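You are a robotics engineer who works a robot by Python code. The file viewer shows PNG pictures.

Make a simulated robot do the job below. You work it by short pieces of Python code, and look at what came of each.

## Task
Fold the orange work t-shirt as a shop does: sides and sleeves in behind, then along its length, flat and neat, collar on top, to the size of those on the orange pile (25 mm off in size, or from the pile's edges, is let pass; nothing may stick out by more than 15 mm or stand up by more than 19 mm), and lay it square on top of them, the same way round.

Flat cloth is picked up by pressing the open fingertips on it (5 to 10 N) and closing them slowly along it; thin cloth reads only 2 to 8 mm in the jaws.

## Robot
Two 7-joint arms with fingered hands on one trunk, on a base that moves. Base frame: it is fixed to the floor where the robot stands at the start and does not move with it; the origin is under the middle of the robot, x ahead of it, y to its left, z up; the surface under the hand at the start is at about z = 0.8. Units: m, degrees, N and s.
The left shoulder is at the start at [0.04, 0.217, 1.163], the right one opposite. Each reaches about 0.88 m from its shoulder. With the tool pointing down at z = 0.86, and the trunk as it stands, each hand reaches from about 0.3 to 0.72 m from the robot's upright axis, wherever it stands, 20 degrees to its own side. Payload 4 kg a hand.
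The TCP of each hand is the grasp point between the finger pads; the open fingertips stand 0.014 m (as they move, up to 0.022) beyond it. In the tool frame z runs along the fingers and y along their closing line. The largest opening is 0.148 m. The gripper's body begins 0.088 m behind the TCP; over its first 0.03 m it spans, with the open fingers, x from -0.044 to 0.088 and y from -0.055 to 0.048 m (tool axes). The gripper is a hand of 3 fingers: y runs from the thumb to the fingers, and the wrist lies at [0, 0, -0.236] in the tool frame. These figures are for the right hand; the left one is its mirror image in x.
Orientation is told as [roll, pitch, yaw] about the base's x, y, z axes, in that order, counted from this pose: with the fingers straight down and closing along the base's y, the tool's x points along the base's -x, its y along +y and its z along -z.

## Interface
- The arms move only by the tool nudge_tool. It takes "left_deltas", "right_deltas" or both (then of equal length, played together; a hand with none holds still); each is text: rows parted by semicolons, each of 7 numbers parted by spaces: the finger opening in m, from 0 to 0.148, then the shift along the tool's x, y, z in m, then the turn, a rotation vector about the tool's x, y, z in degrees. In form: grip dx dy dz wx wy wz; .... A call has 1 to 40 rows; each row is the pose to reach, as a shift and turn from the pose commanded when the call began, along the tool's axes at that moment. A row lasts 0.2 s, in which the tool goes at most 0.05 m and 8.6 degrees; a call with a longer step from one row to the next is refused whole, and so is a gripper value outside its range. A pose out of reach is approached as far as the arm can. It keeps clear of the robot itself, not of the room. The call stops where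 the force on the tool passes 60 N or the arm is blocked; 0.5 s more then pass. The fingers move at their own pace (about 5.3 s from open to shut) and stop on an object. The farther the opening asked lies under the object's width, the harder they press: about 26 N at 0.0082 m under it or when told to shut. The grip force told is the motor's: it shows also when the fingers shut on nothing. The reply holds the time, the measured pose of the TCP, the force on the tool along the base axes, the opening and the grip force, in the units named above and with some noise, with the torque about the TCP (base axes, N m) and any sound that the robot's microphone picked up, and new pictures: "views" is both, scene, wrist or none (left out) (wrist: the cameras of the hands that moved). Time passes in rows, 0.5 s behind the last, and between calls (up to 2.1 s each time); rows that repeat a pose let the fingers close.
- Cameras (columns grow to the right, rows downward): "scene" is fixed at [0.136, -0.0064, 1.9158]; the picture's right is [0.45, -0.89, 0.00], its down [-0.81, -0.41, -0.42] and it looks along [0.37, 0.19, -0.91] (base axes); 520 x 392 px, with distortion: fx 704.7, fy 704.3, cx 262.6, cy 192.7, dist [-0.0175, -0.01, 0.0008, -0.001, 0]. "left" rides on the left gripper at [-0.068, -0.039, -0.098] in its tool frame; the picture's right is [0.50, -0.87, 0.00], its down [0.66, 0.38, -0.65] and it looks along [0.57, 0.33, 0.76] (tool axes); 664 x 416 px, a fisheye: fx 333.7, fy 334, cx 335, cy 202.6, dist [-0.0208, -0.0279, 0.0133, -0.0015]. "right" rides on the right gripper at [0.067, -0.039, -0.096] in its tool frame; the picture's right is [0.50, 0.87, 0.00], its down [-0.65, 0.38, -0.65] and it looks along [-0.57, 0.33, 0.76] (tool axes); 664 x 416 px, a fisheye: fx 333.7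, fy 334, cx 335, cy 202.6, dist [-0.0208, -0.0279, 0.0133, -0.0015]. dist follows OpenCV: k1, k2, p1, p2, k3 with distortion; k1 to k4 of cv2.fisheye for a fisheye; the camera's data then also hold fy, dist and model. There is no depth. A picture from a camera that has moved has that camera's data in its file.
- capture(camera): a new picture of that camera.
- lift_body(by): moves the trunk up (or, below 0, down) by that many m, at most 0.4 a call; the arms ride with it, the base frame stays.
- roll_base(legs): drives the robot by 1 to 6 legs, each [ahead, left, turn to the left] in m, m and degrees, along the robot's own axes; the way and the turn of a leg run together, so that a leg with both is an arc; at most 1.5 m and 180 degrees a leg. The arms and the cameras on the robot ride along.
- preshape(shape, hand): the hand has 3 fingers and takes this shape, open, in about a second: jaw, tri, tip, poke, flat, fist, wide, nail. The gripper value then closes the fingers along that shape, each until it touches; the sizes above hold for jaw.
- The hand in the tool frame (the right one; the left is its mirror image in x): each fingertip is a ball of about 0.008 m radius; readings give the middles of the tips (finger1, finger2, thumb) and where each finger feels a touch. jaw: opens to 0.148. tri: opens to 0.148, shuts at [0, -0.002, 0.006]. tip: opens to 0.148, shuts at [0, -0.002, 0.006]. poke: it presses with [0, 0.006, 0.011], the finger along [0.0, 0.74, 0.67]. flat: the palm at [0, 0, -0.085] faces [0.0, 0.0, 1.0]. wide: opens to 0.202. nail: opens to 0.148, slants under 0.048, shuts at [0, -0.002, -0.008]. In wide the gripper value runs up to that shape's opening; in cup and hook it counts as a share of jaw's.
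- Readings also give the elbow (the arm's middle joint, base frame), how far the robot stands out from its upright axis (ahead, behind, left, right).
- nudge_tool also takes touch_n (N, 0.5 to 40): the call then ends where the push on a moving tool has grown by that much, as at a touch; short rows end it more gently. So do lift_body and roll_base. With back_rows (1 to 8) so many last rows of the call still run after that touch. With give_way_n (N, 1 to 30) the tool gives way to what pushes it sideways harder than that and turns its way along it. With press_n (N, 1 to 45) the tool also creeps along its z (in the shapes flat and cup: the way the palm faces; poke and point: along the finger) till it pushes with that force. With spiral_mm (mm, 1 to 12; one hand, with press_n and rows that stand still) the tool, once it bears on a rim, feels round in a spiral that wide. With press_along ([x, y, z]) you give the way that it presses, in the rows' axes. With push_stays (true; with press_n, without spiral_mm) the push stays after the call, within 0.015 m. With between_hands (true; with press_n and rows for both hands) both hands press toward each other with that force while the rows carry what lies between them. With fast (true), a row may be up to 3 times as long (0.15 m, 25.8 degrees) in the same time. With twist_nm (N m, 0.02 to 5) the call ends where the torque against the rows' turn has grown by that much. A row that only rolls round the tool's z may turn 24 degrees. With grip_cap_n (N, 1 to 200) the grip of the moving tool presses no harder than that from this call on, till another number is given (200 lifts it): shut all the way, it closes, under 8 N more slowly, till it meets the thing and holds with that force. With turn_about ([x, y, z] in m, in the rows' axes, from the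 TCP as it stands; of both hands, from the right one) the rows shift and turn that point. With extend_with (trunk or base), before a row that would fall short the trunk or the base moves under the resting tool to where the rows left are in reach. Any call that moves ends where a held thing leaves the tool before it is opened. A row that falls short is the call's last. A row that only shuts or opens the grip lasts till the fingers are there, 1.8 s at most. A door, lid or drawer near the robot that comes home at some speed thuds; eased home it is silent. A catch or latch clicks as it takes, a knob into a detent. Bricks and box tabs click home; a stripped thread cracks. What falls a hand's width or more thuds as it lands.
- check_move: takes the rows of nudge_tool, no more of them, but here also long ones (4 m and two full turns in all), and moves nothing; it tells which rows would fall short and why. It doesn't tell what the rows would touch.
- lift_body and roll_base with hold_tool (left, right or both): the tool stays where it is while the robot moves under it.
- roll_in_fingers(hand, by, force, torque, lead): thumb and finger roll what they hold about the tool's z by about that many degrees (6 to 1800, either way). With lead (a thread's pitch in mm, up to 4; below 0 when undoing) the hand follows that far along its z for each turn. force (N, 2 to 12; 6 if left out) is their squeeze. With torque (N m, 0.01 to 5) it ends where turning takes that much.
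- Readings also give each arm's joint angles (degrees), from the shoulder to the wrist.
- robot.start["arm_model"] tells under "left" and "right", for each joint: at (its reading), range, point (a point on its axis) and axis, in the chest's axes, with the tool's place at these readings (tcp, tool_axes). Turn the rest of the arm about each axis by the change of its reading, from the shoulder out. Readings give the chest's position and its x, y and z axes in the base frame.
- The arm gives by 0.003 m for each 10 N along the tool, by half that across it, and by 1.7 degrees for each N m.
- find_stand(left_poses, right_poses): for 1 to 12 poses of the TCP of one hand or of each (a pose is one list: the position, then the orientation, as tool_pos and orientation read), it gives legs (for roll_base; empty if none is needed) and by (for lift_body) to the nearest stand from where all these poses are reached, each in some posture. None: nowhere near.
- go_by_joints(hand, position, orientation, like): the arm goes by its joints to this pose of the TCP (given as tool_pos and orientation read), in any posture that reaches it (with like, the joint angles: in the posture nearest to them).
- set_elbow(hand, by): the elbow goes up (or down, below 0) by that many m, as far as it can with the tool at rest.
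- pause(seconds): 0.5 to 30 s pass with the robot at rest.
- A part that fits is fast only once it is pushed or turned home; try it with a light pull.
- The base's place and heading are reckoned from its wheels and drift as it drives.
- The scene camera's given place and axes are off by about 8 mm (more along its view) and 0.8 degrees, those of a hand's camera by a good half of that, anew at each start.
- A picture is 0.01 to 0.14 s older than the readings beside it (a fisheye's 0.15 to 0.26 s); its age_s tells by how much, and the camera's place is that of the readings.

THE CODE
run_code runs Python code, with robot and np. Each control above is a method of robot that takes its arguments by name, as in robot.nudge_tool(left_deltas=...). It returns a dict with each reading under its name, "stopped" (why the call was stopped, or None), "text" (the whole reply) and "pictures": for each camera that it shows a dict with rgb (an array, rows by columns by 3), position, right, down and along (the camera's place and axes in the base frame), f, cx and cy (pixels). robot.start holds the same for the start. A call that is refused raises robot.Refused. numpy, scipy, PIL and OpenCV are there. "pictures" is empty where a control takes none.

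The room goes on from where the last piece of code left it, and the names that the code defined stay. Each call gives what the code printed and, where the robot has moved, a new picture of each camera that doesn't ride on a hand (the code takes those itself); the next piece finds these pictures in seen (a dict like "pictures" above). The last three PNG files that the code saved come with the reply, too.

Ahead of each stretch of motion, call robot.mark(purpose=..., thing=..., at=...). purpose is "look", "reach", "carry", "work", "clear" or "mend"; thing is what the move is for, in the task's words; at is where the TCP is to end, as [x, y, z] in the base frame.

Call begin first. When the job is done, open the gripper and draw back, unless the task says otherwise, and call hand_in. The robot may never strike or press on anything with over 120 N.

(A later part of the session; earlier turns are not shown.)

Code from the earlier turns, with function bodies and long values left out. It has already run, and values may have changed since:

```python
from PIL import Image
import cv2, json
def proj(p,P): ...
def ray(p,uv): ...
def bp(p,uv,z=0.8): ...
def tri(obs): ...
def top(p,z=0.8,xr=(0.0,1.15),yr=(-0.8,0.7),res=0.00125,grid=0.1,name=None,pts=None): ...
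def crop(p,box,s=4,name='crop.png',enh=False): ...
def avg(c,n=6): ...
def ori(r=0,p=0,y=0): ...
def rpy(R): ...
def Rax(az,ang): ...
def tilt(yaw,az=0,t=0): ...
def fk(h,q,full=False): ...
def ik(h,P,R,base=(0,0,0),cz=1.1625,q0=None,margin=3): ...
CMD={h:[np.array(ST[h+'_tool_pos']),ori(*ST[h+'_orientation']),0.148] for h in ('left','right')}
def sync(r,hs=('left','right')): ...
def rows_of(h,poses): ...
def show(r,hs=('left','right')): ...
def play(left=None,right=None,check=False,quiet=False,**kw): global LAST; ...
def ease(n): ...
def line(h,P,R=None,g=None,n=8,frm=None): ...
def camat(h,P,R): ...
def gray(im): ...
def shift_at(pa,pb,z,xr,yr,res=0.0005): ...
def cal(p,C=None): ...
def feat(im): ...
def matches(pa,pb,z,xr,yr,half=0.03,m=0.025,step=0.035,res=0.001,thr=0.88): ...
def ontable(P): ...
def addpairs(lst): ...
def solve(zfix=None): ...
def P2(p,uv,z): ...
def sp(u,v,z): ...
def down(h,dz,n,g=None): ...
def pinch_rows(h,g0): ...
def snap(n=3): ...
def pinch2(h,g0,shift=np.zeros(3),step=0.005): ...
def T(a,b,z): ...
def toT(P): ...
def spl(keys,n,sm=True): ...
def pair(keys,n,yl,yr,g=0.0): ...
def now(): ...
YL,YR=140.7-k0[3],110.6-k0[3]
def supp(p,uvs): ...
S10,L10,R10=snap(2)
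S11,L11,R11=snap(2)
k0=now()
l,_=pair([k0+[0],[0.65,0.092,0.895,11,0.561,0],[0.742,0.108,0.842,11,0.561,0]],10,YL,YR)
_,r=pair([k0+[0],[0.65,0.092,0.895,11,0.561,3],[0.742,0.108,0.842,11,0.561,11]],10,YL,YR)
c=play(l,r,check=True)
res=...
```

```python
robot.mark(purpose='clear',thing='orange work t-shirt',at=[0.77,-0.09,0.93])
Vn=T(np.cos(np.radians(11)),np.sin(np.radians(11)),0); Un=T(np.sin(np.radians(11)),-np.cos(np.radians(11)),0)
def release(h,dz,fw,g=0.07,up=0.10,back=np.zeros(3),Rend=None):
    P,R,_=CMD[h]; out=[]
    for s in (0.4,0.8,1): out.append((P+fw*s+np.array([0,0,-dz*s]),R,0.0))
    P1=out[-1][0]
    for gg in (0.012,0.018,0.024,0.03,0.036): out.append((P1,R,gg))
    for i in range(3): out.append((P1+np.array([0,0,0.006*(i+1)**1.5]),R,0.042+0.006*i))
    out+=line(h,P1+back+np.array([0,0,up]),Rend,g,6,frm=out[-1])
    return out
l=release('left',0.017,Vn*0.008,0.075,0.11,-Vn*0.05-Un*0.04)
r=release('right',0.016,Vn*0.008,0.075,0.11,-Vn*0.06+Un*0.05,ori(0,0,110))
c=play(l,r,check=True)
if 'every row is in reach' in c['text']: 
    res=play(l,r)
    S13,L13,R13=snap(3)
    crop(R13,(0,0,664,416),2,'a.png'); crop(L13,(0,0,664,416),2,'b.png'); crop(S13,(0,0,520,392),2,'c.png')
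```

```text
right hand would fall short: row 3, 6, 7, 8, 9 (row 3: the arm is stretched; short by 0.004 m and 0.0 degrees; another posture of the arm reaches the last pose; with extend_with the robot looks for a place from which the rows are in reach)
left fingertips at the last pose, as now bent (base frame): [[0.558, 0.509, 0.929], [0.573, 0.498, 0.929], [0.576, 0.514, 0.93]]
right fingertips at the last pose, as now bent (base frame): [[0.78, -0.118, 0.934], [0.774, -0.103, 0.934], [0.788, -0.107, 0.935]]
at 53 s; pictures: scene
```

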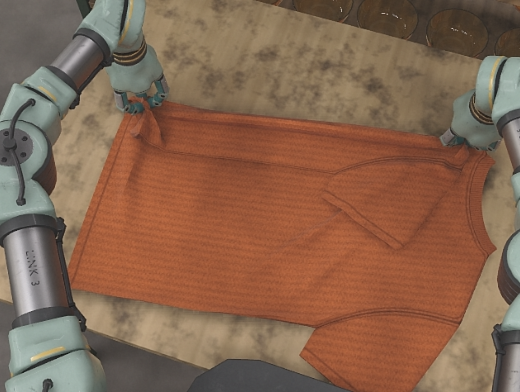

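```python
l=release('left',0.017,Vn*0.004,0.075,0.11,-Vn*0.05-Un*0.04)
r=release('right',0.014,Vn*0.0,0.075,0.11,-Vn*0.06+Un*0.03,ori(0,0,110))
c=play(l,r,check=True)
if 'every row is in reach' in c['text']: 
    res=play(l,r)
    S13,L13,R13=snap(3)
    crop(R13,(0,0,664,416),2,'a.png'); crop(L13,(0,0,664,416),2,'b.png'); crop(S13,(0,0,520,392),2,'c.png')
```

```text
every row is in reach
left fingertips at the last pose, as now bent (base frame): [[0.555, 0.508, 0.929], [0.569, 0.497, 0.929], [0.572, 0.513, 0.93]]
right fingertips at the last pose, as now bent (base frame): [[0.765, -0.102, 0.936], [0.76, -0.087, 0.936], [0.774, -0.09, 0.937]]
t 57.9 stopped None
left [0.5659, 0.5054, 0.9349] [-0.1, 0.1, 140.0] F [0.3, -0.3, -0.5] gap 0.0745 gf 0.1 q [104.4, 53.2, -104.8, 67.1, -116.4, 109.6, 18.7]
   tips [[-0.0389, 0.0226, 0.0065], [0.0397, 0.0223, 0.0054], [-0.0001, -0.0454, 0.006]] elbow [0.28, 0.493, 1.168]
right [0.767, -0.0932, 0.9384] [-0.1, 0.0, 110.0] F [0.0, 0.2, -0.3] gap 0.0736 gf 0.0 q [100.9, 11.5, -107.4, 39.5, -105.7, 107.1, -19.1]
   tips [[0.0399, 0.0225, 0.0058], [-0.0386, 0.0221, 0.006], [0.0009, -0.0451, 0.0056]] elbow [0.517, -0.232, 1.175]
base [0.0836, -0.0366, 8.6] chest [0.0882, -0.0329, 1.114]
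   left joints allow a turn about the tool's z of [190.0, -160.0]
   right joints allow a turn about the tool's z of [200.0, -150.0]
at 58 s; pictures: scene, a.png, b.png, c.png
```

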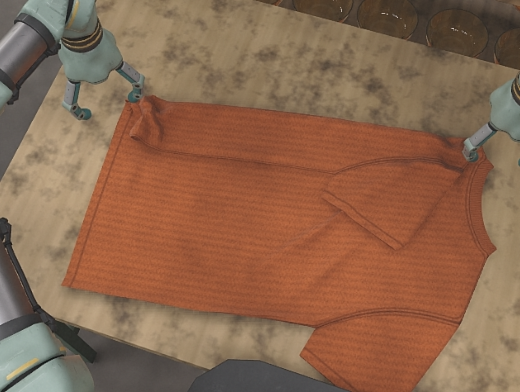

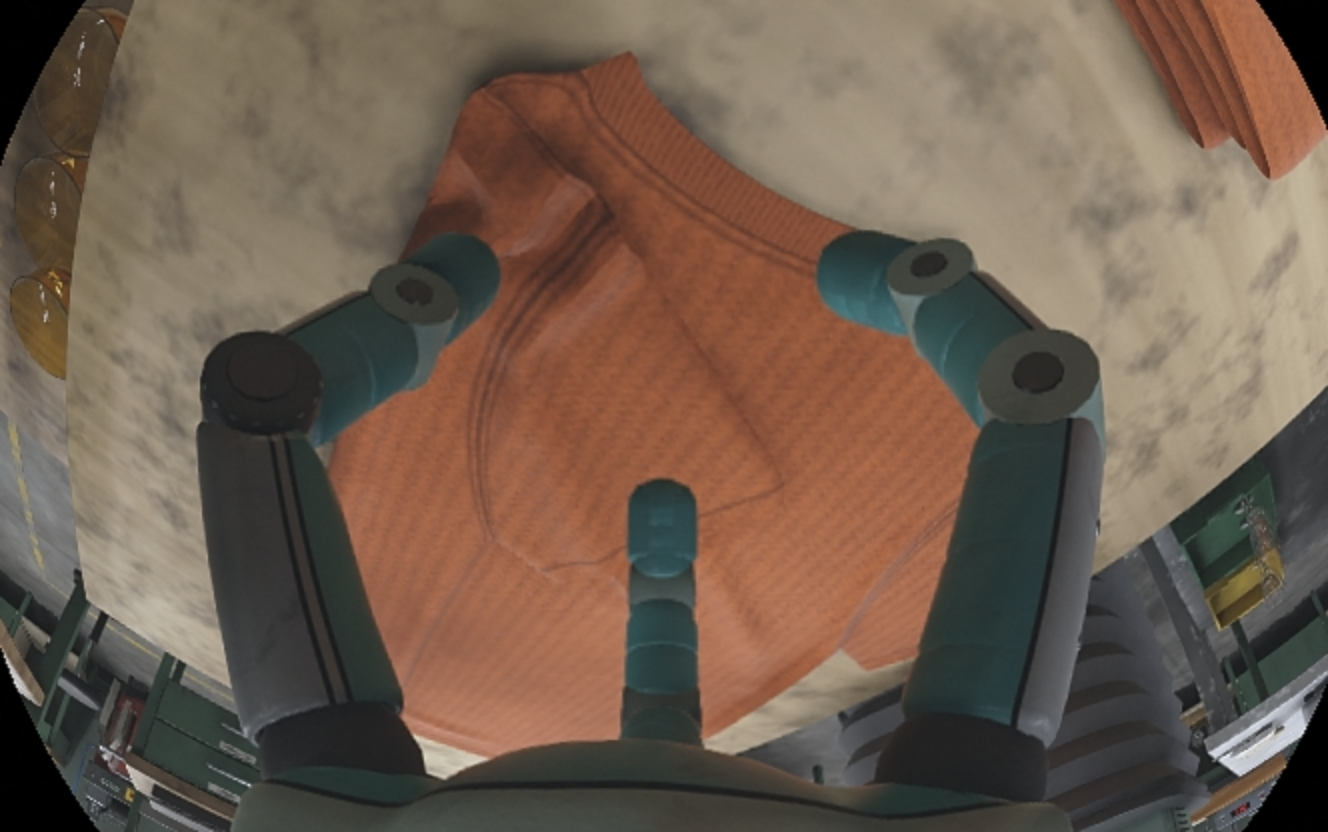

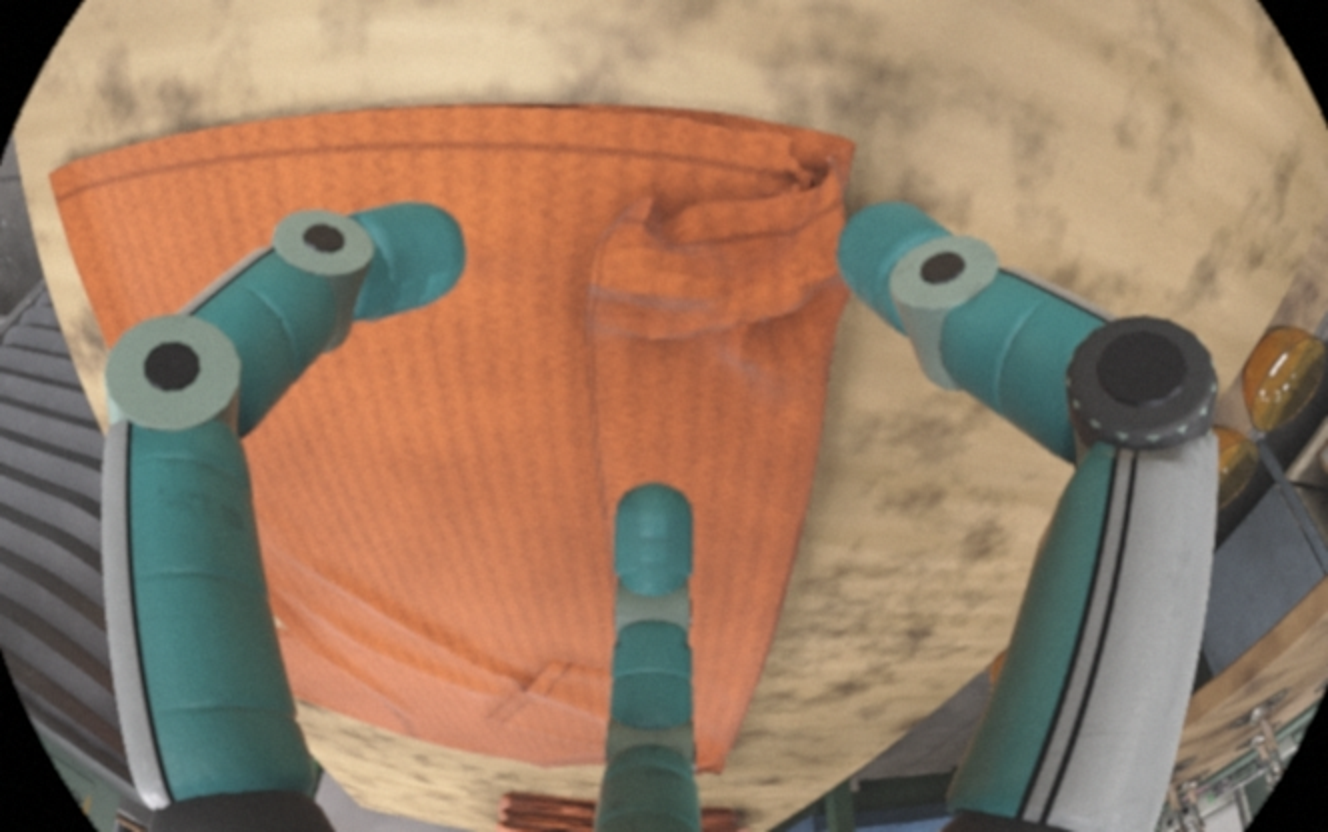

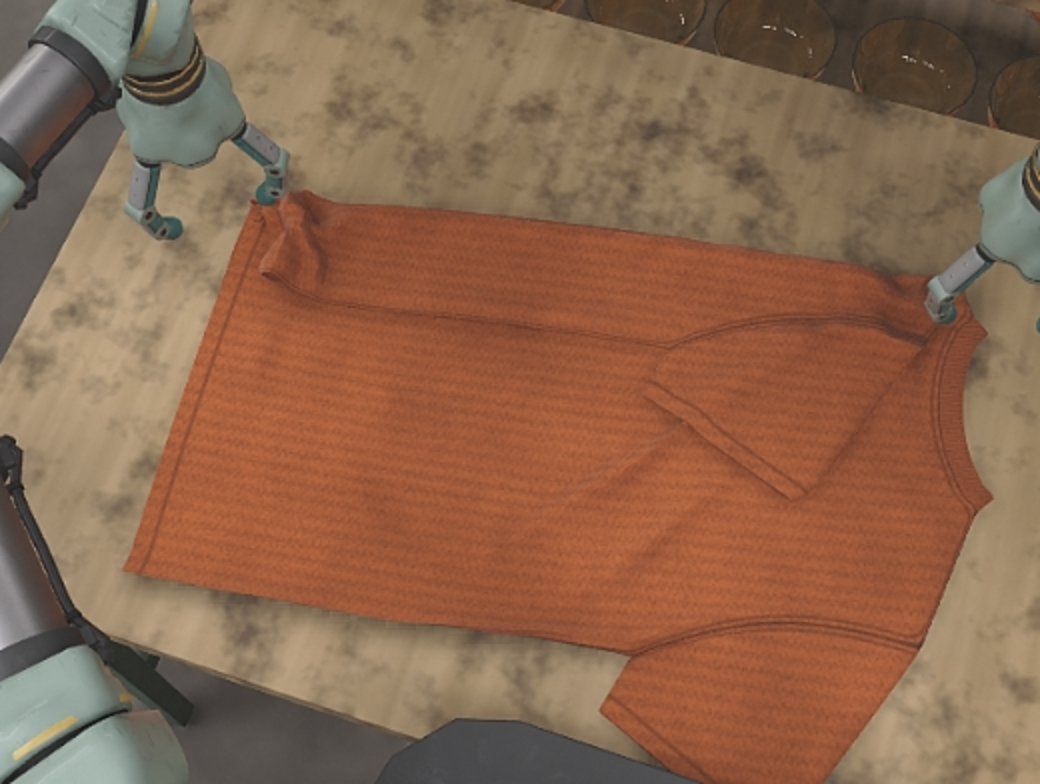

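```python
def topF(p,O_,ax,z,ar,br,res=0.001,grid=0.05,name=None,enh=False,pts=None):
    "top view in a frame with origin O_, 'up' axis of azimuth ax (a) and left axis (b)"
    A=np.array([np.cos(np.radians(ax)),np.sin(np.radians(ax)),0]); B=np.array([-A[1],A[0],0])
    a=np.arange(ar[1],ar[0],-res); b=np.arange(br[1],br[0],-res); aa,bb=np.meshgrid(a,b,indexing='ij')
    P=np.array([O_[0],O_[1],z])+aa[...,None]*A+bb[...,None]*B
    uv=proj(cal(p),P).astype(np.float32); im=cv2.remap(p['rgb'],uv[...,0],uv[...,1],cv2.INTER_CUBIC)
    if enh: im=np.clip((im.astype(float)-25)*1.5,0,255).astype(np.uint8)
    if grid:
        ov=im.copy()
        xs=np.arange(np.ceil(ar[0]/grid)*grid,ar[1],grid); ys=np.arange(np.ceil(br[0]/grid)*grid,br[1],grid)
        for x in xs: r=int(round((ar[1]-x)/res)); cv2.line(ov,(0,r),(im.shape[1],r),(0,255,255),1)
        for y in ys: c=int(round((br[1]-y)/res)); cv2.line(ov,(c,0),(c,im.shape[0]),(0,255,255),1)
        im=cv2.addWeighted(ov,0.25,im,0.75,0)
        for x in xs: cv2.putText(im,f'{x:.2f}',(2,int(round((ar[1]-x)/res))-2),0,0.4,(255,255,255),1)
        for y in ys: cv2.putText(im,f'{y:.2f}',(int(round((br[1]-y)/res))+2,12),0,0.4,(255,255,255),1)
    if pts is not None:
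        for q in pts: cv2.circle(im,(int(round((br[1]-q[1])/res)),int(round((ar[1]-q[0])/res))),4,(0,255,0),1)
    if name: Image.fromarray(im).save(name)
    return im
topF(S13,(0,0),19.7,0.804,(0.2,0.85),(-0.45,0.4),0.0007,name='a.png',enh=True)
crop(L13,(270,40,450,220),6,'b.png'); crop(S13,(100,70,220,190),8,'c.png',True)
for nm,a,b in [('cornerA',(262,272),(645,203)),('foldhem',(250,201),(853,143)),('hemB',(123,571),(50,176)),('ruck',(322,258),(690,335))]:
    X,e=tri([(cal(S13),np.array(a)/2-.25),(cal(L13),np.array(b)/2-.25)]); print(nm,X.round(3),e)
```

```text
cornerA [0.57  0.481 0.803] [array([-0.2,  0.2]), array([0.4, 0.4])]
foldhem [0.629 0.53  0.801] [array([ 0.1, -0.2]), array([-0.5, -0.3])]
hemB [0.283 0.434 0.809] [array([-0.8,  0.1]), array([0.6, 0.7])]
ruck [0.603 0.438 0.811] [array([-0.,  0.]), array([0. , 0.1])]
at 58 s; pictures: a.png, b.png, c.png
```

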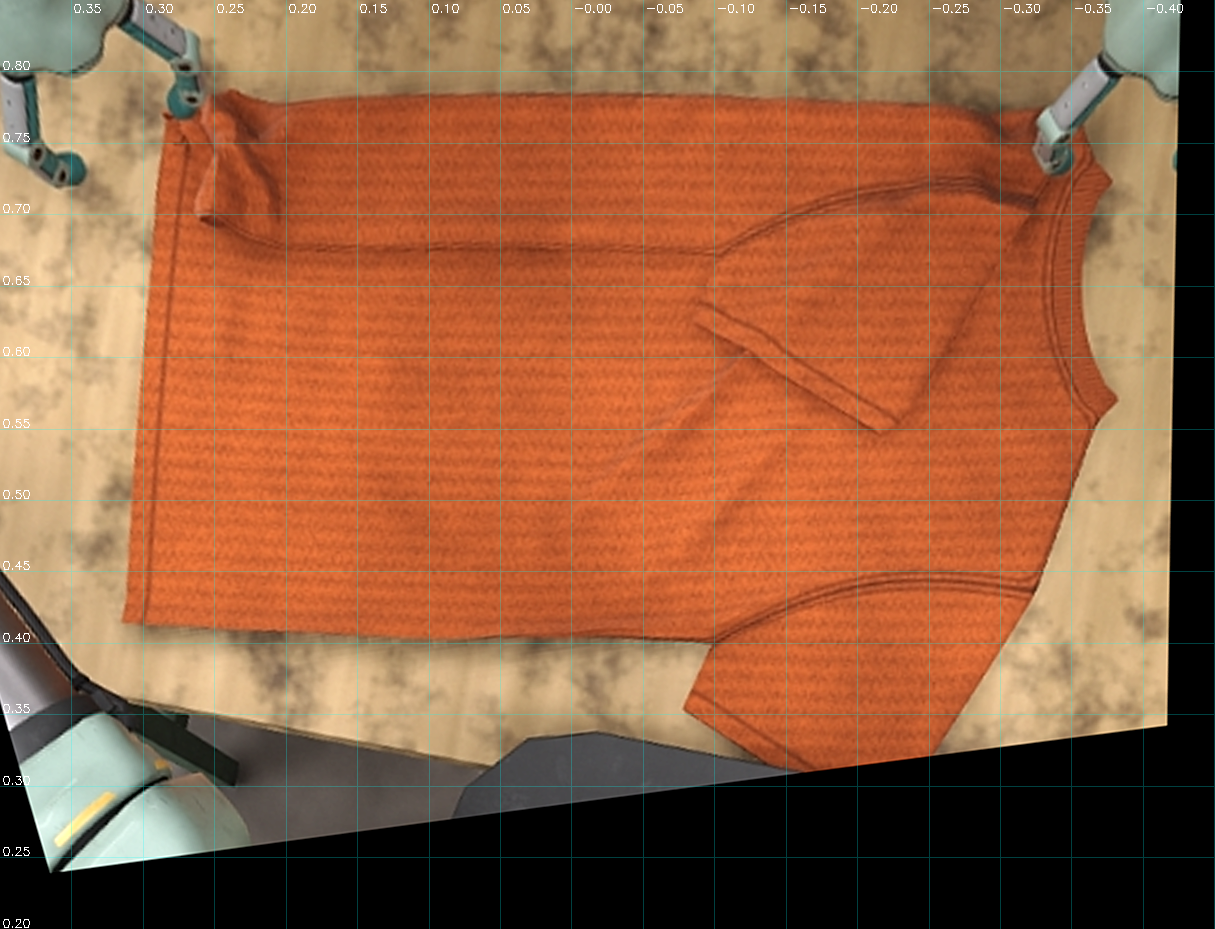

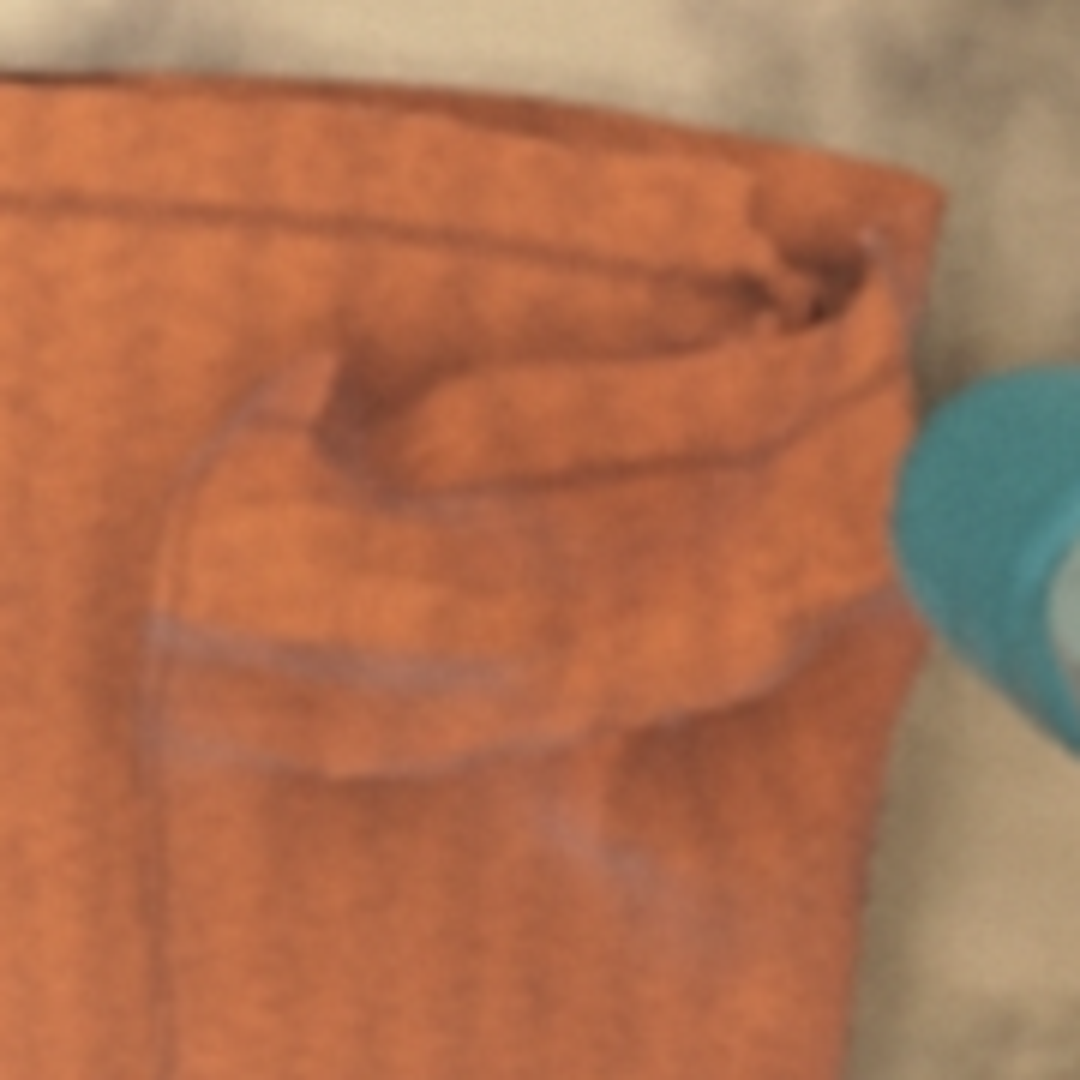

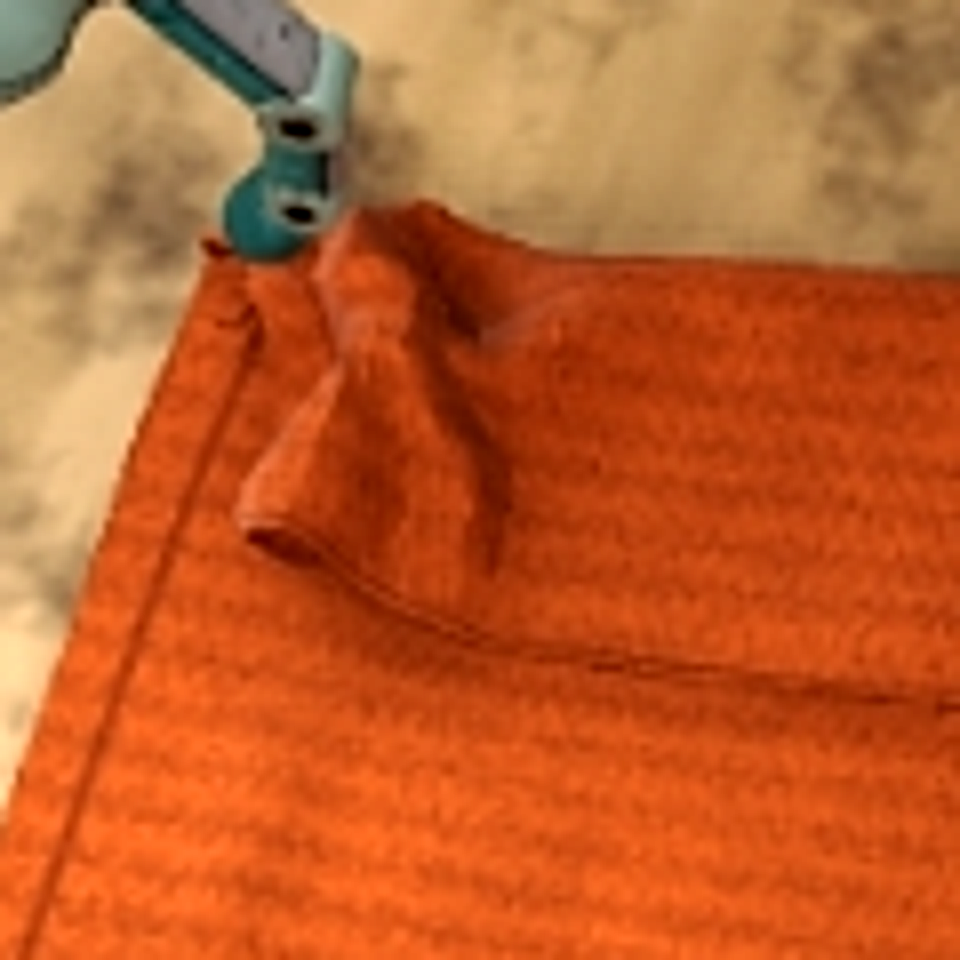

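```python
a=topF(L13,(0,0),19.7,0.810,(0.62,0.84),(0.14,0.36),0.0003,0.02)
b=topF(R13,(0,0),19.7,0.810,(0.62,0.84),(-0.42,-0.2),0.0003,0.02,enh=True)
Image.fromarray(np.hstack([a,b])).save('a.png')
a=topF(S13,(0,0),19.7,0.810,(0.62,0.84),(0.14,0.36),0.0003,0.02,enh=True)
b=topF(S13,(0,0),19.7,0.810,(0.62,0.84),(-0.42,-0.2),0.0003,0.02,enh=True)
Image.fromarray(np.hstack([a,b])).save('b.png')
```

```text
at 58 s; pictures: a.png, b.png
```

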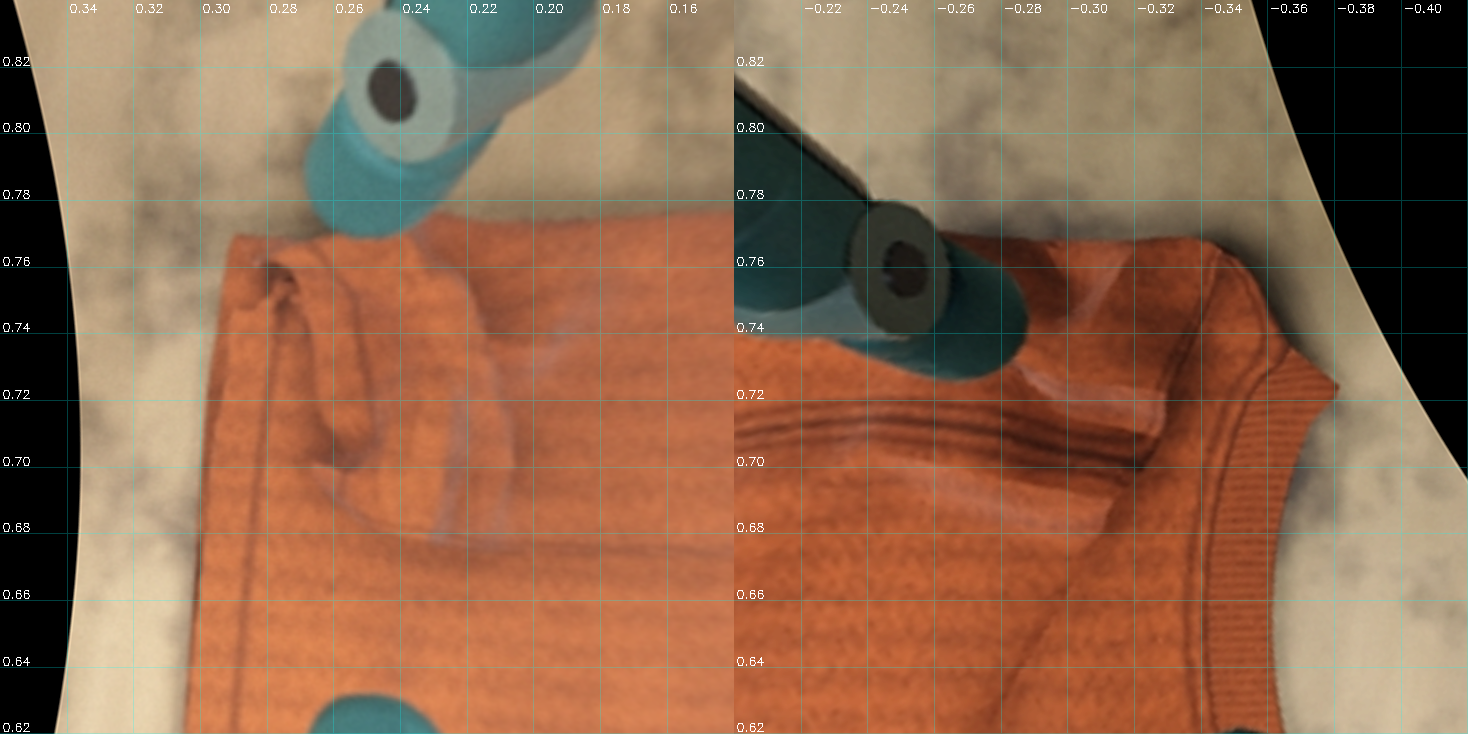

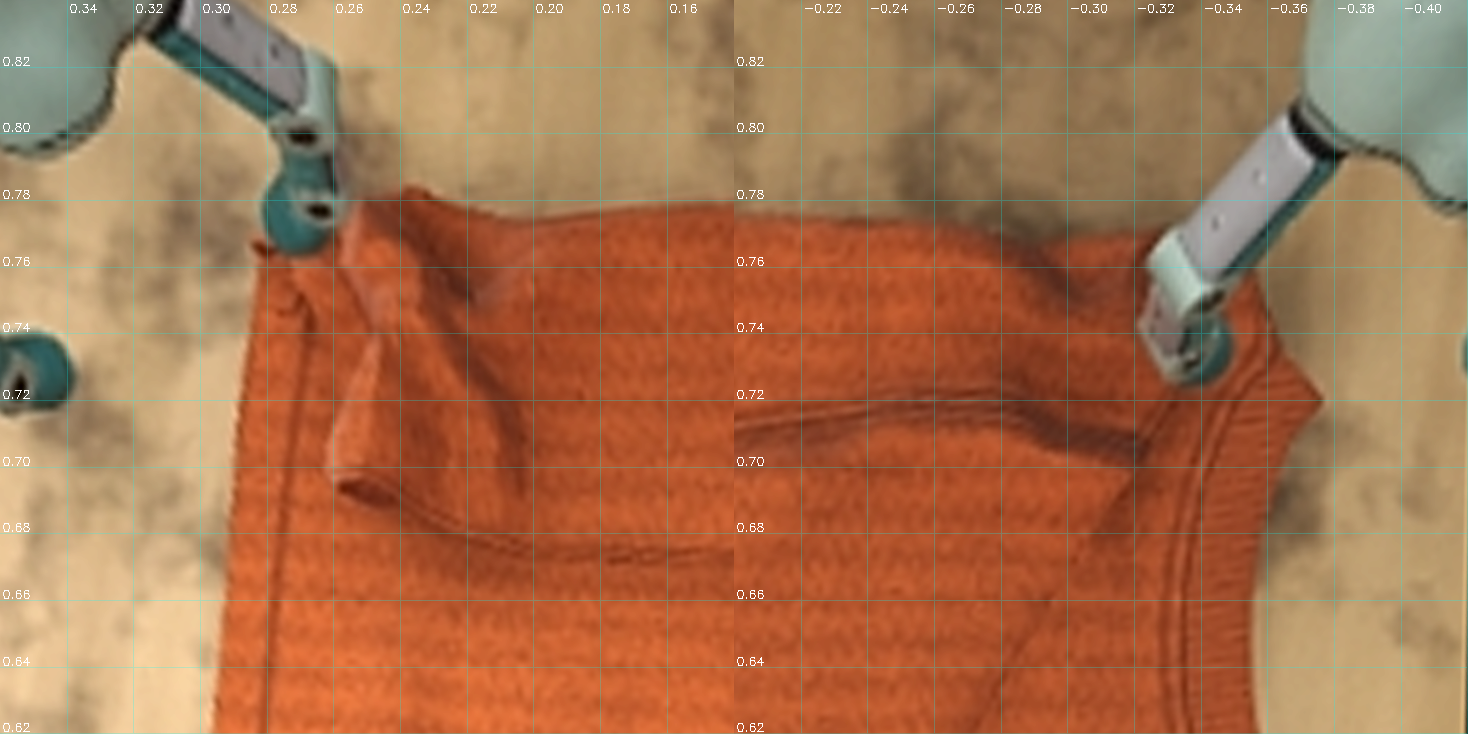

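```python
aF=np.radians(19.7); FA=np.array([np.cos(aF),np.sin(aF),0]); FB=np.array([-FA[1],FA[0],0])
def F(a,b,z): return FA*a+FB*b+np.array([0,0,z])
def toF(P): return np.array([np.dot(P,FA),np.dot(P,FB),P[2]])
def tips(R,g):
    r0=0.0085+0.497*g
    return np.array([[r0*.866,r0*.5,.006],[-r0*.866,r0*.5,.006],[0,-r0,.006]])@R.T
Rl=tilt(140,290,15); Rr=tilt(110,55,22); g=0.045
tl=tips(Rl,g); tr=tips(Rr,g); print([toF(t).round(3) for t in tl],[toF(t).round(3) for t in tr])
lo=np.argsort(tl[:,2])[:2]; Pl=F(0.722,0.240,0.806+0.008+0.008)-tl[lo].mean(0)
Pr=F(0.738,-0.316,0.806+0.008+0.008)-tr[np.argmin(tr[:,2])]
l=line('left',Pl+[0,0,0.02],Rl,g,8)+[(Pl+[0,0,0.008],Rl,g),(Pl,Rl,g)]; r=line('right',Pr+[0,0,0.02],Rr,g,8)+[(Pr+[0,0,0.008],Rr,g),(Pr,Rr,g)]
dl=F(-0.014,0.066,0); dr=F(0,-0.016,0)
c=play(l+[(Pl+dl*s-[0,0,.008],Rl,g) for s in (.5,1)],r+[(Pr+dr*s-[0,0,.008],Rr,g) for s in (.5,1)],check=True)
```

```text
[array([ 0.   , -0.031,  0.002]), array([-0.027,  0.013, -0.01 ]), array([ 0.027,  0.013, -0.01 ])] [array([-0.012, -0.024, -0.016]), array([-0.014,  0.028, -0.005]), array([0.031, 0.   , 0.004])]
every row is in reach
left fingertips at the last pose, as now bent (base frame): [[0.524, 0.52, 0.812], [0.584, 0.472, 0.83], [0.598, 0.547, 0.812]]
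right fingertips at the last pose, as now bent (base frame): [[0.806, -0.077, 0.81], [0.777, -0.006, 0.827], [0.852, -0.022, 0.839]]
at 58 s; pictures: scene
```

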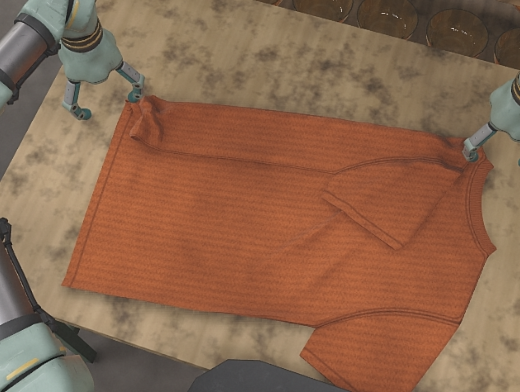

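```python
robot.mark(purpose='work',thing='orange work t-shirt',at=[float(v) for v in Pl+dl])
res=play(l,r,quiet=True)
ss=[0,0,0,0.08,0.22,0.4,0.6,0.78,0.92,1]
res=play([(Pl+dl*s,Rl,g) for s in ss],[(Pr+dr*s,Rr,g) for s in ss],press_n=3)
S14,L14,R14=snap(2)
crop(R14,(0,0,664,416),2,'a.png'); crop(L14,(0,0,664,416),2,'b.png'); crop(S14,(0,0,520,392),2,'c.png')
```

```text
t 63.2 stopped None
left [0.5698, 0.5112, 0.8231] [7.4, 13.2, 140.6] F [1.0, -3.3, 4.9] gap 0.042 gf 0.1 q [84.9, 55.3, -93.6, 56.5, -101.4, 93.9, 11.4]
   tips [[-0.0252, 0.0157, 0.0058], [0.0269, 0.0157, 0.0061], [0.0001, -0.029, 0.0058]] elbow [0.274, 0.5, 1.092]
right [0.8129, -0.0333, 0.8272] [-18.1, -12.2, 112.0] F [-0.8, 0.4, 0.2] gap 0.0456 gf 0.1 q [84.9, 14.6, -92.7, 43.0, -104.0, 73.9, -5.4]
   tips [[0.0258, 0.0145, 0.0055], [-0.0266, 0.0155, 0.0054], [0.0, -0.0303, 0.0059]] elbow [0.52, -0.25, 1.081]
base [0.0837, -0.0366, 8.6] chest [0.0879, -0.0336, 1.1141]
   left joints allow a turn about the tool's z of [180.0, -160.0]
   right joints allow a turn about the tool's z of [180.0, -160.0]
at 63 s; pictures: scene, a.png, b.png, c.png
```

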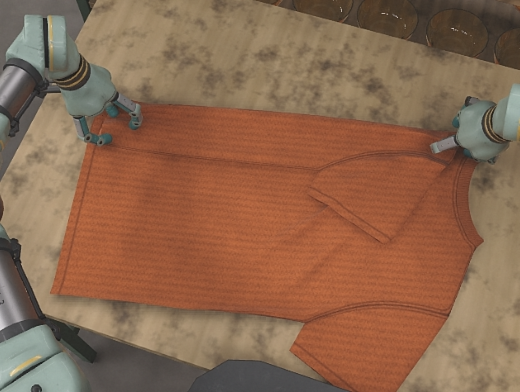

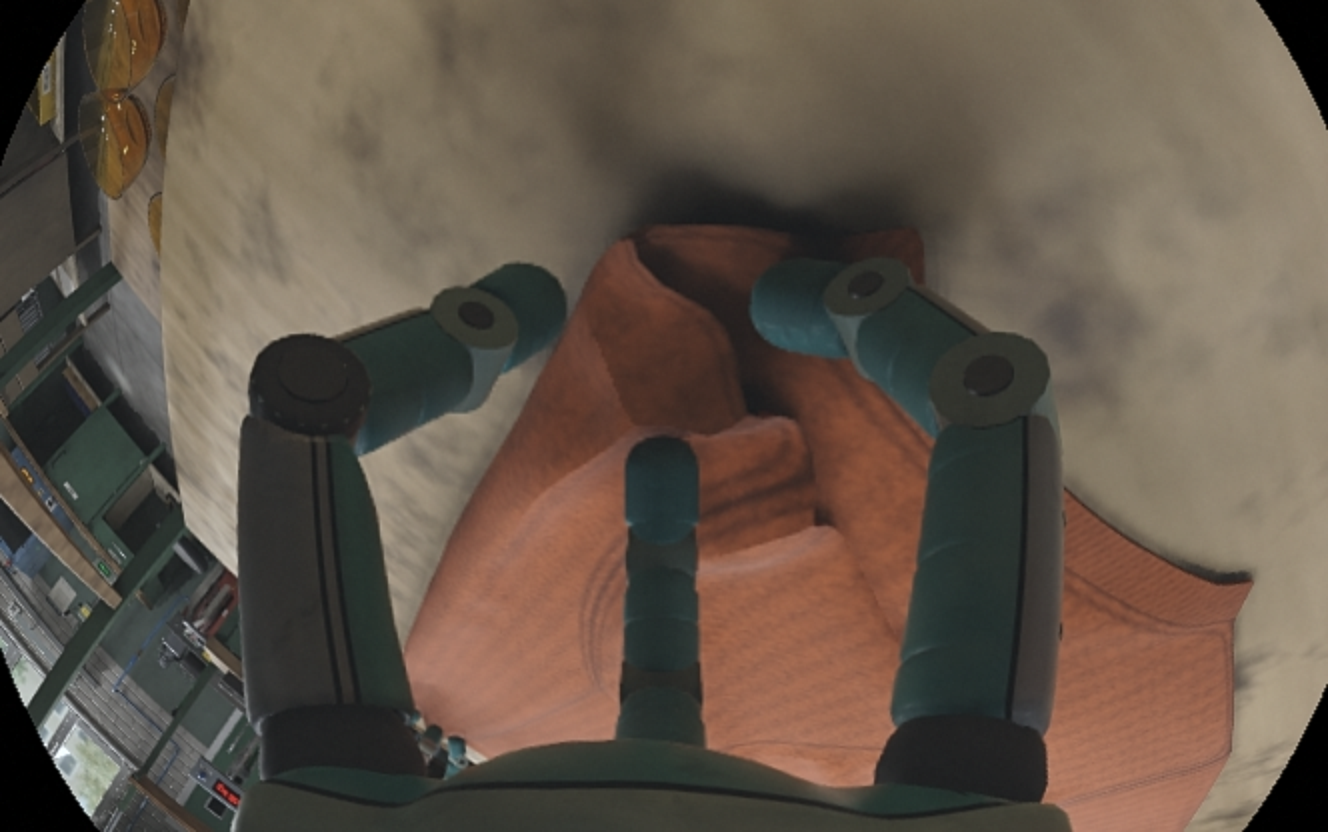

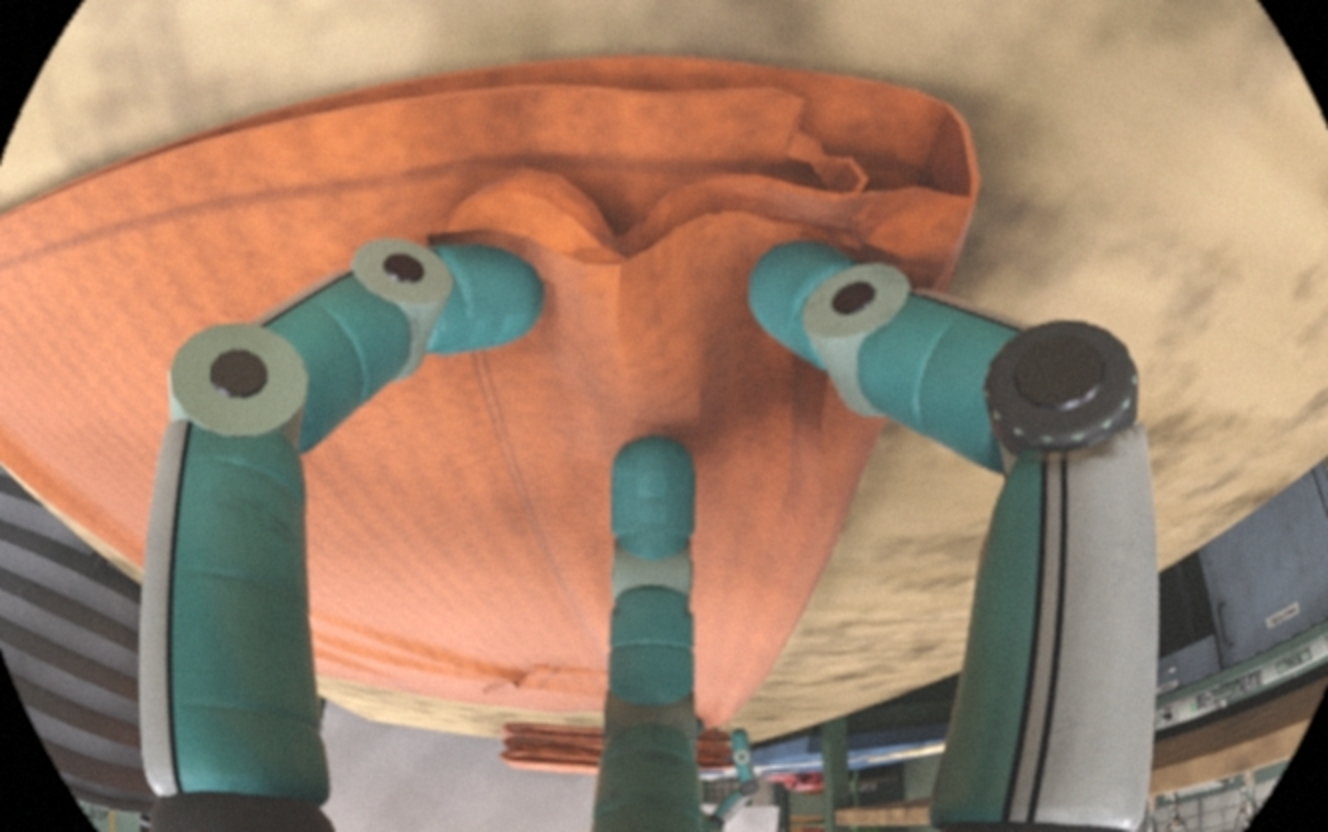

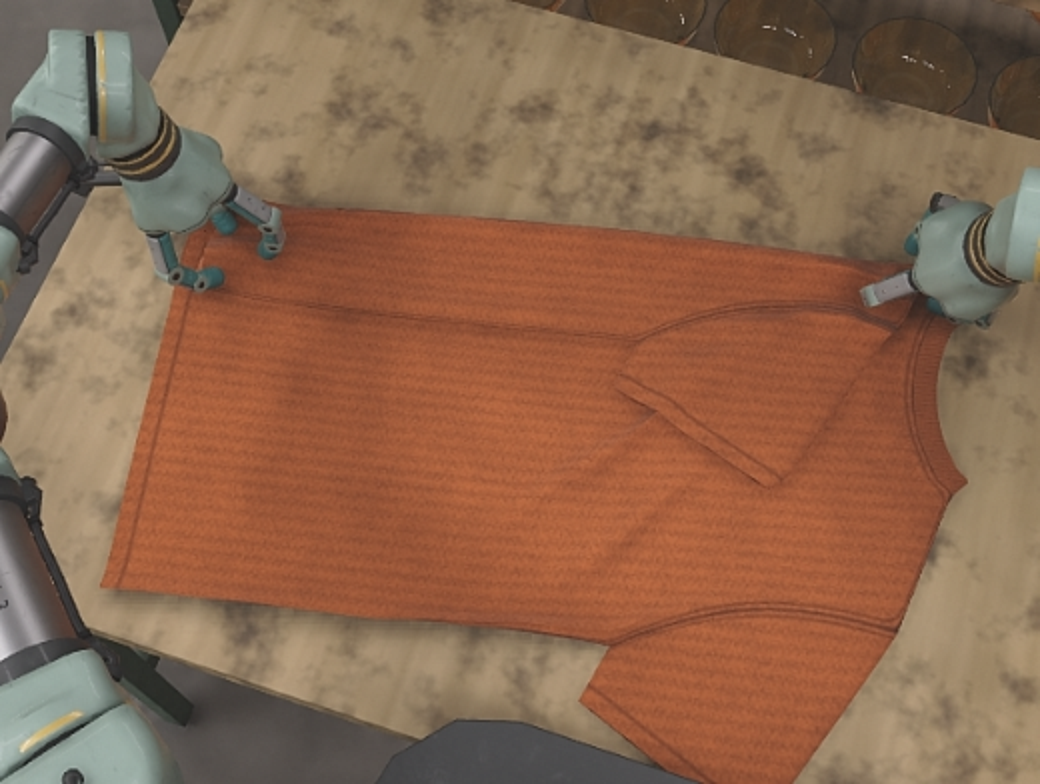

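```python
topF(S14,(0,0),19.7,0.804,(0.2,0.85),(-0.45,0.4),0.0007,name='a.png',enh=True)
for nm,uv in dict(hemB=(101,586),pitB=(609,644),cuffB=(581,701),shB=(895,633),colB=(950,497),neckB=(968,483),tipA=(776,486),pitA=(636,343),fold1=(300,208),fold2=(560,221),fold3=(820,256),side1=(300,600),side2=(450,622),sl=(797,780),cf=(675,780)).items():
    print(nm,toF(P2(S14,uv,0.805)).round(3),toT(P2(S14,uv,0.805)).round(3))
```

```text
hemB [0.399 0.328 0.805] [0.33  0.398 0.805]
pitB [ 0.406 -0.08   0.805] [ 0.414 -0.001  0.805]
cuffB [ 0.359 -0.064  0.805] [0.365 0.006 0.805]
shB [ 0.445 -0.304  0.805] [ 0.495 -0.214  0.805]
colB [ 0.566 -0.347  0.805] [ 0.622 -0.232  0.805]
neckB [ 0.58  -0.361  0.805] [ 0.639 -0.244  0.805]
tipA [ 0.556 -0.203  0.805] [ 0.585 -0.093  0.805]
pitA [ 0.672 -0.075  0.805] [0.674 0.055 0.805]
fold1 [0.767 0.24  0.805] [0.707 0.382 0.805]
fold2 [0.785 0.005 0.805] [0.77  0.155 0.805]
fold3 [ 0.78  -0.23   0.805] [ 0.81  -0.076  0.805]
side1 [0.409 0.168 0.805] [0.37  0.243 0.805]
side2 [0.407 0.047 0.805] [0.391 0.123 0.805]
sl [ 0.321 -0.233  0.805] [ 0.359 -0.167  0.805]
cf [ 0.309 -0.141  0.805] [ 0.33  -0.08   0.805]
at 63 s; pictures: a.png
```

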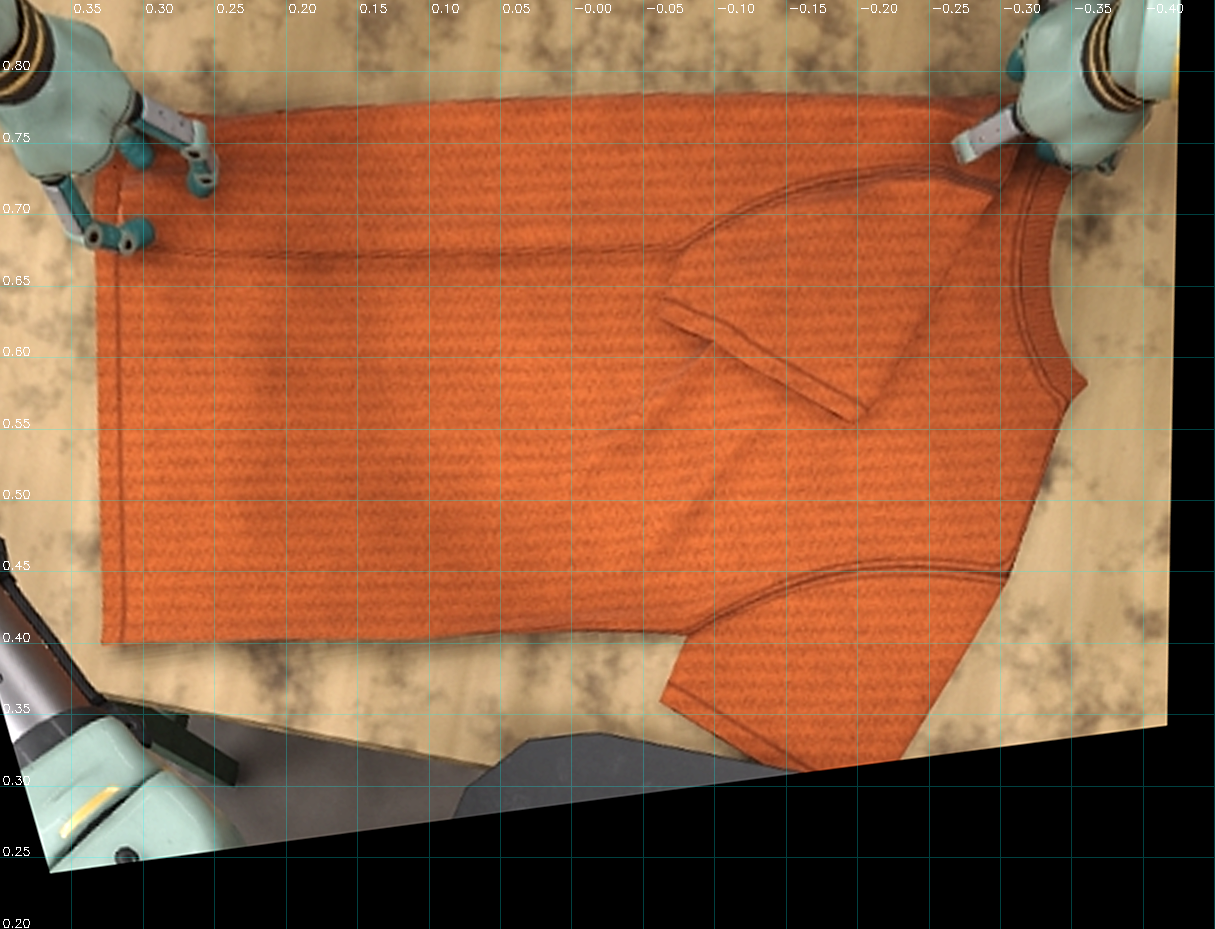

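```python
def r0(g): return 0.0085+0.497*g
def tcp_for(C,R,g,pr=(0,1)):
    "TCP that puts the middle of a pair of fingertips (ball centres) at C"
    return np.array(C)-tips(R,g)[list(pr)].mean(0)
G=0.06
RLp=tilt(109.7,19.7,17); RRp=tilt(77.7,-12.3,17)
CL=F(0.412,0.284,0.803+0.008); CR=F(0.307,-0.170,0.803+0.008)
PLp=tcp_for(CL,RLp,G); PRp=tcp_for(CR,RRp,G); print(toT(PLp),toT(PRp))
dB=T(-0.062,0.15,0)
l=[(CMD['left'][0]+[0,0,0.012],CMD['left'][1],0.045),(CMD['left'][0]+[0,0,0.035],CMD['left'][1],0.05)]
r=[(CMD['right'][0]+[0,0,0.012],CMD['right'][1],0.045),(CMD['right'][0]+[0,0,0.035],CMD['right'][1],0.05)]
l+=line('left',PLp-dB+[0,0,0.075],RLp,G,13,frm=l[-1]); r+=line('right',PRp-dB+[0,0,0.075],RRp,G,13,frm=r[-1])
c=play(l,r,check=True)
c=play(l+[(PLp-dB,RLp,G)],r+[(PRp-dB,RRp,G)],check=True)
```

```text
[0.3665048  0.36055686 0.82233967] [ 0.34926517 -0.1142359   0.82233967]
left hand would fall short: row 14, 15 (row 14: joint 4 at its end (1 is at the shoulder); short by 0.008 m and 1.0 degrees; the last pose is in reach with the trunk moved by -0.1 m; with extend_with the robot looks for a place from which the rows are in reach)
right hand would fall short: row 14, 15 (row 14: joint 4 at its end (1 is at the shoulder); short by 0.026 m and 2.0 degrees; the last pose is in reach with the trunk moved by -0.15 m; with extend_with the robot looks for a place from which the rows are in reach)
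left fingertips at the last pose, as now bent (base frame): [[0.371, 0.292, 0.885], [0.389, 0.244, 0.885], [0.42, 0.283, 0.898]]
right fingertips at the last pose, as now bent (base frame): [[0.428, -0.222, 0.885], [0.439, -0.171, 0.886], [0.475, -0.206, 0.899]]
left hand would fall short: row 14, 15, 16 (row 14: joint 4 at its end (1 is at the shoulder); short by 0.008 m and 1.0 degrees; the last pose is in reach with the trunk moved by 0.05 m; with extend_with the robot looks for a place from which the rows are in reach)
right hand would fall short: row 14, 15, 16 (row 14: joint 4 at its end (1 is at the shoulder); short by 0.026 m and 2.0 degrees; the last pose is in reach with the trunk moved by 0.1 m; with extend_with the robot looks for a place from which the rows are in reach)
left fingertips at the last pose, as now bent (base frame): [[0.37, 0.292, 0.81], [0.388, 0.244, 0.81], [0.419, 0.283, 0.823]]
right fingertips at the last pose, as now bent (base frame): [[0.428, -0.221, 0.81], [0.439, -0.171, 0.811], [0.476, -0.205, 0.824]]
at 63 s; pictures: scene
```

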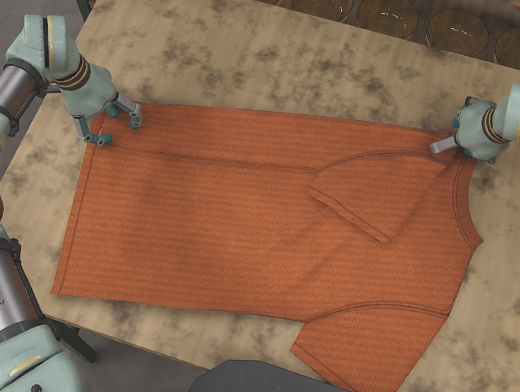

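```python
dB=T(-0.105,0.15,0)
l=[(CMD['left'][0]+[0,0,0.012],CMD['left'][1],0.045),(CMD['left'][0]+[0,0,0.035],CMD['left'][1],0.05)]
r=[(CMD['right'][0]+[0,0,0.012],CMD['right'][1],0.045),(CMD['right'][0]+[0,0,0.035],CMD['right'][1],0.05)]
l+=line('left',PLp-dB+[0,0,0.06],RLp,G,12,frm=l[-1]); r+=line('right',PRp-dB+[0,0,0.06],RRp,G,12,frm=r[-1])
c=play(l+[(PLp-dB,RLp,G)],r+[(PRp-dB,RRp,G)],check=True)
if 'every row is in reach' in c['text']:
    robot.mark(purpose='reach',thing='orange work t-shirt',at=[float(v) for v in PRp])
    res=play(l,r,quiet=True)
    res=robot.roll_base(legs=[[-0.105,0.15,0]]); show(res); sync(res); print(toT([*res['robot x, y, heading'][:2],0]))
    S15,L15,R15=snap(3)
    crop(R15,(0,0,664,416),2,'a.png'); crop(L15,(0,0,664,416),2,'b.png'); crop(S15,(0,0,520,392),2,'c.png')
```

```text
every row is in reach
left fingertips at the last pose, as now bent (base frame): [[0.413, 0.298, 0.81], [0.431, 0.251, 0.81], [0.462, 0.289, 0.823]]
right fingertips at the last pose, as now bent (base frame): [[0.471, -0.215, 0.811], [0.482, -0.164, 0.811], [0.518, -0.199, 0.824]]
t 69.7 stopped None
left [0.3081, 0.4106, 0.8807] [-16.5, -0.1, 109.9] F [-0.6, 0.4, -0.5] gap 0.0599 gf 0.0 q [96.3, 58.4, -99.4, 140.3, -140.4, 103.8, 61.4]
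   tips [[-0.0328, 0.0192, 0.0059], [0.0327, 0.0185, 0.006], [0.0, -0.0384, 0.0063]] elbow [0.13, 0.642, 1.134]
right [0.3625, -0.0601, 0.8806] [-17.2, -0.2, 77.9] F [-0.3, -2.2, 0.8] gap 0.0602 gf 0.1 q [100.7, 47.9, -105.1, 144.1, -141.0, 106.3, 84.3]
   tips [[0.0326, 0.0193, 0.0056], [-0.0326, 0.0188, 0.0065], [0.0004, -0.0381, 0.0067]] elbow [0.328, -0.319, 1.157]
base [-0.0434, 0.0975, 9.1] chest [-0.0393, 0.0971, 1.1144]
[-0.0281527   0.10294287  0.        ]
at 70 s; pictures: scene, a.png, b.png, c.png
```

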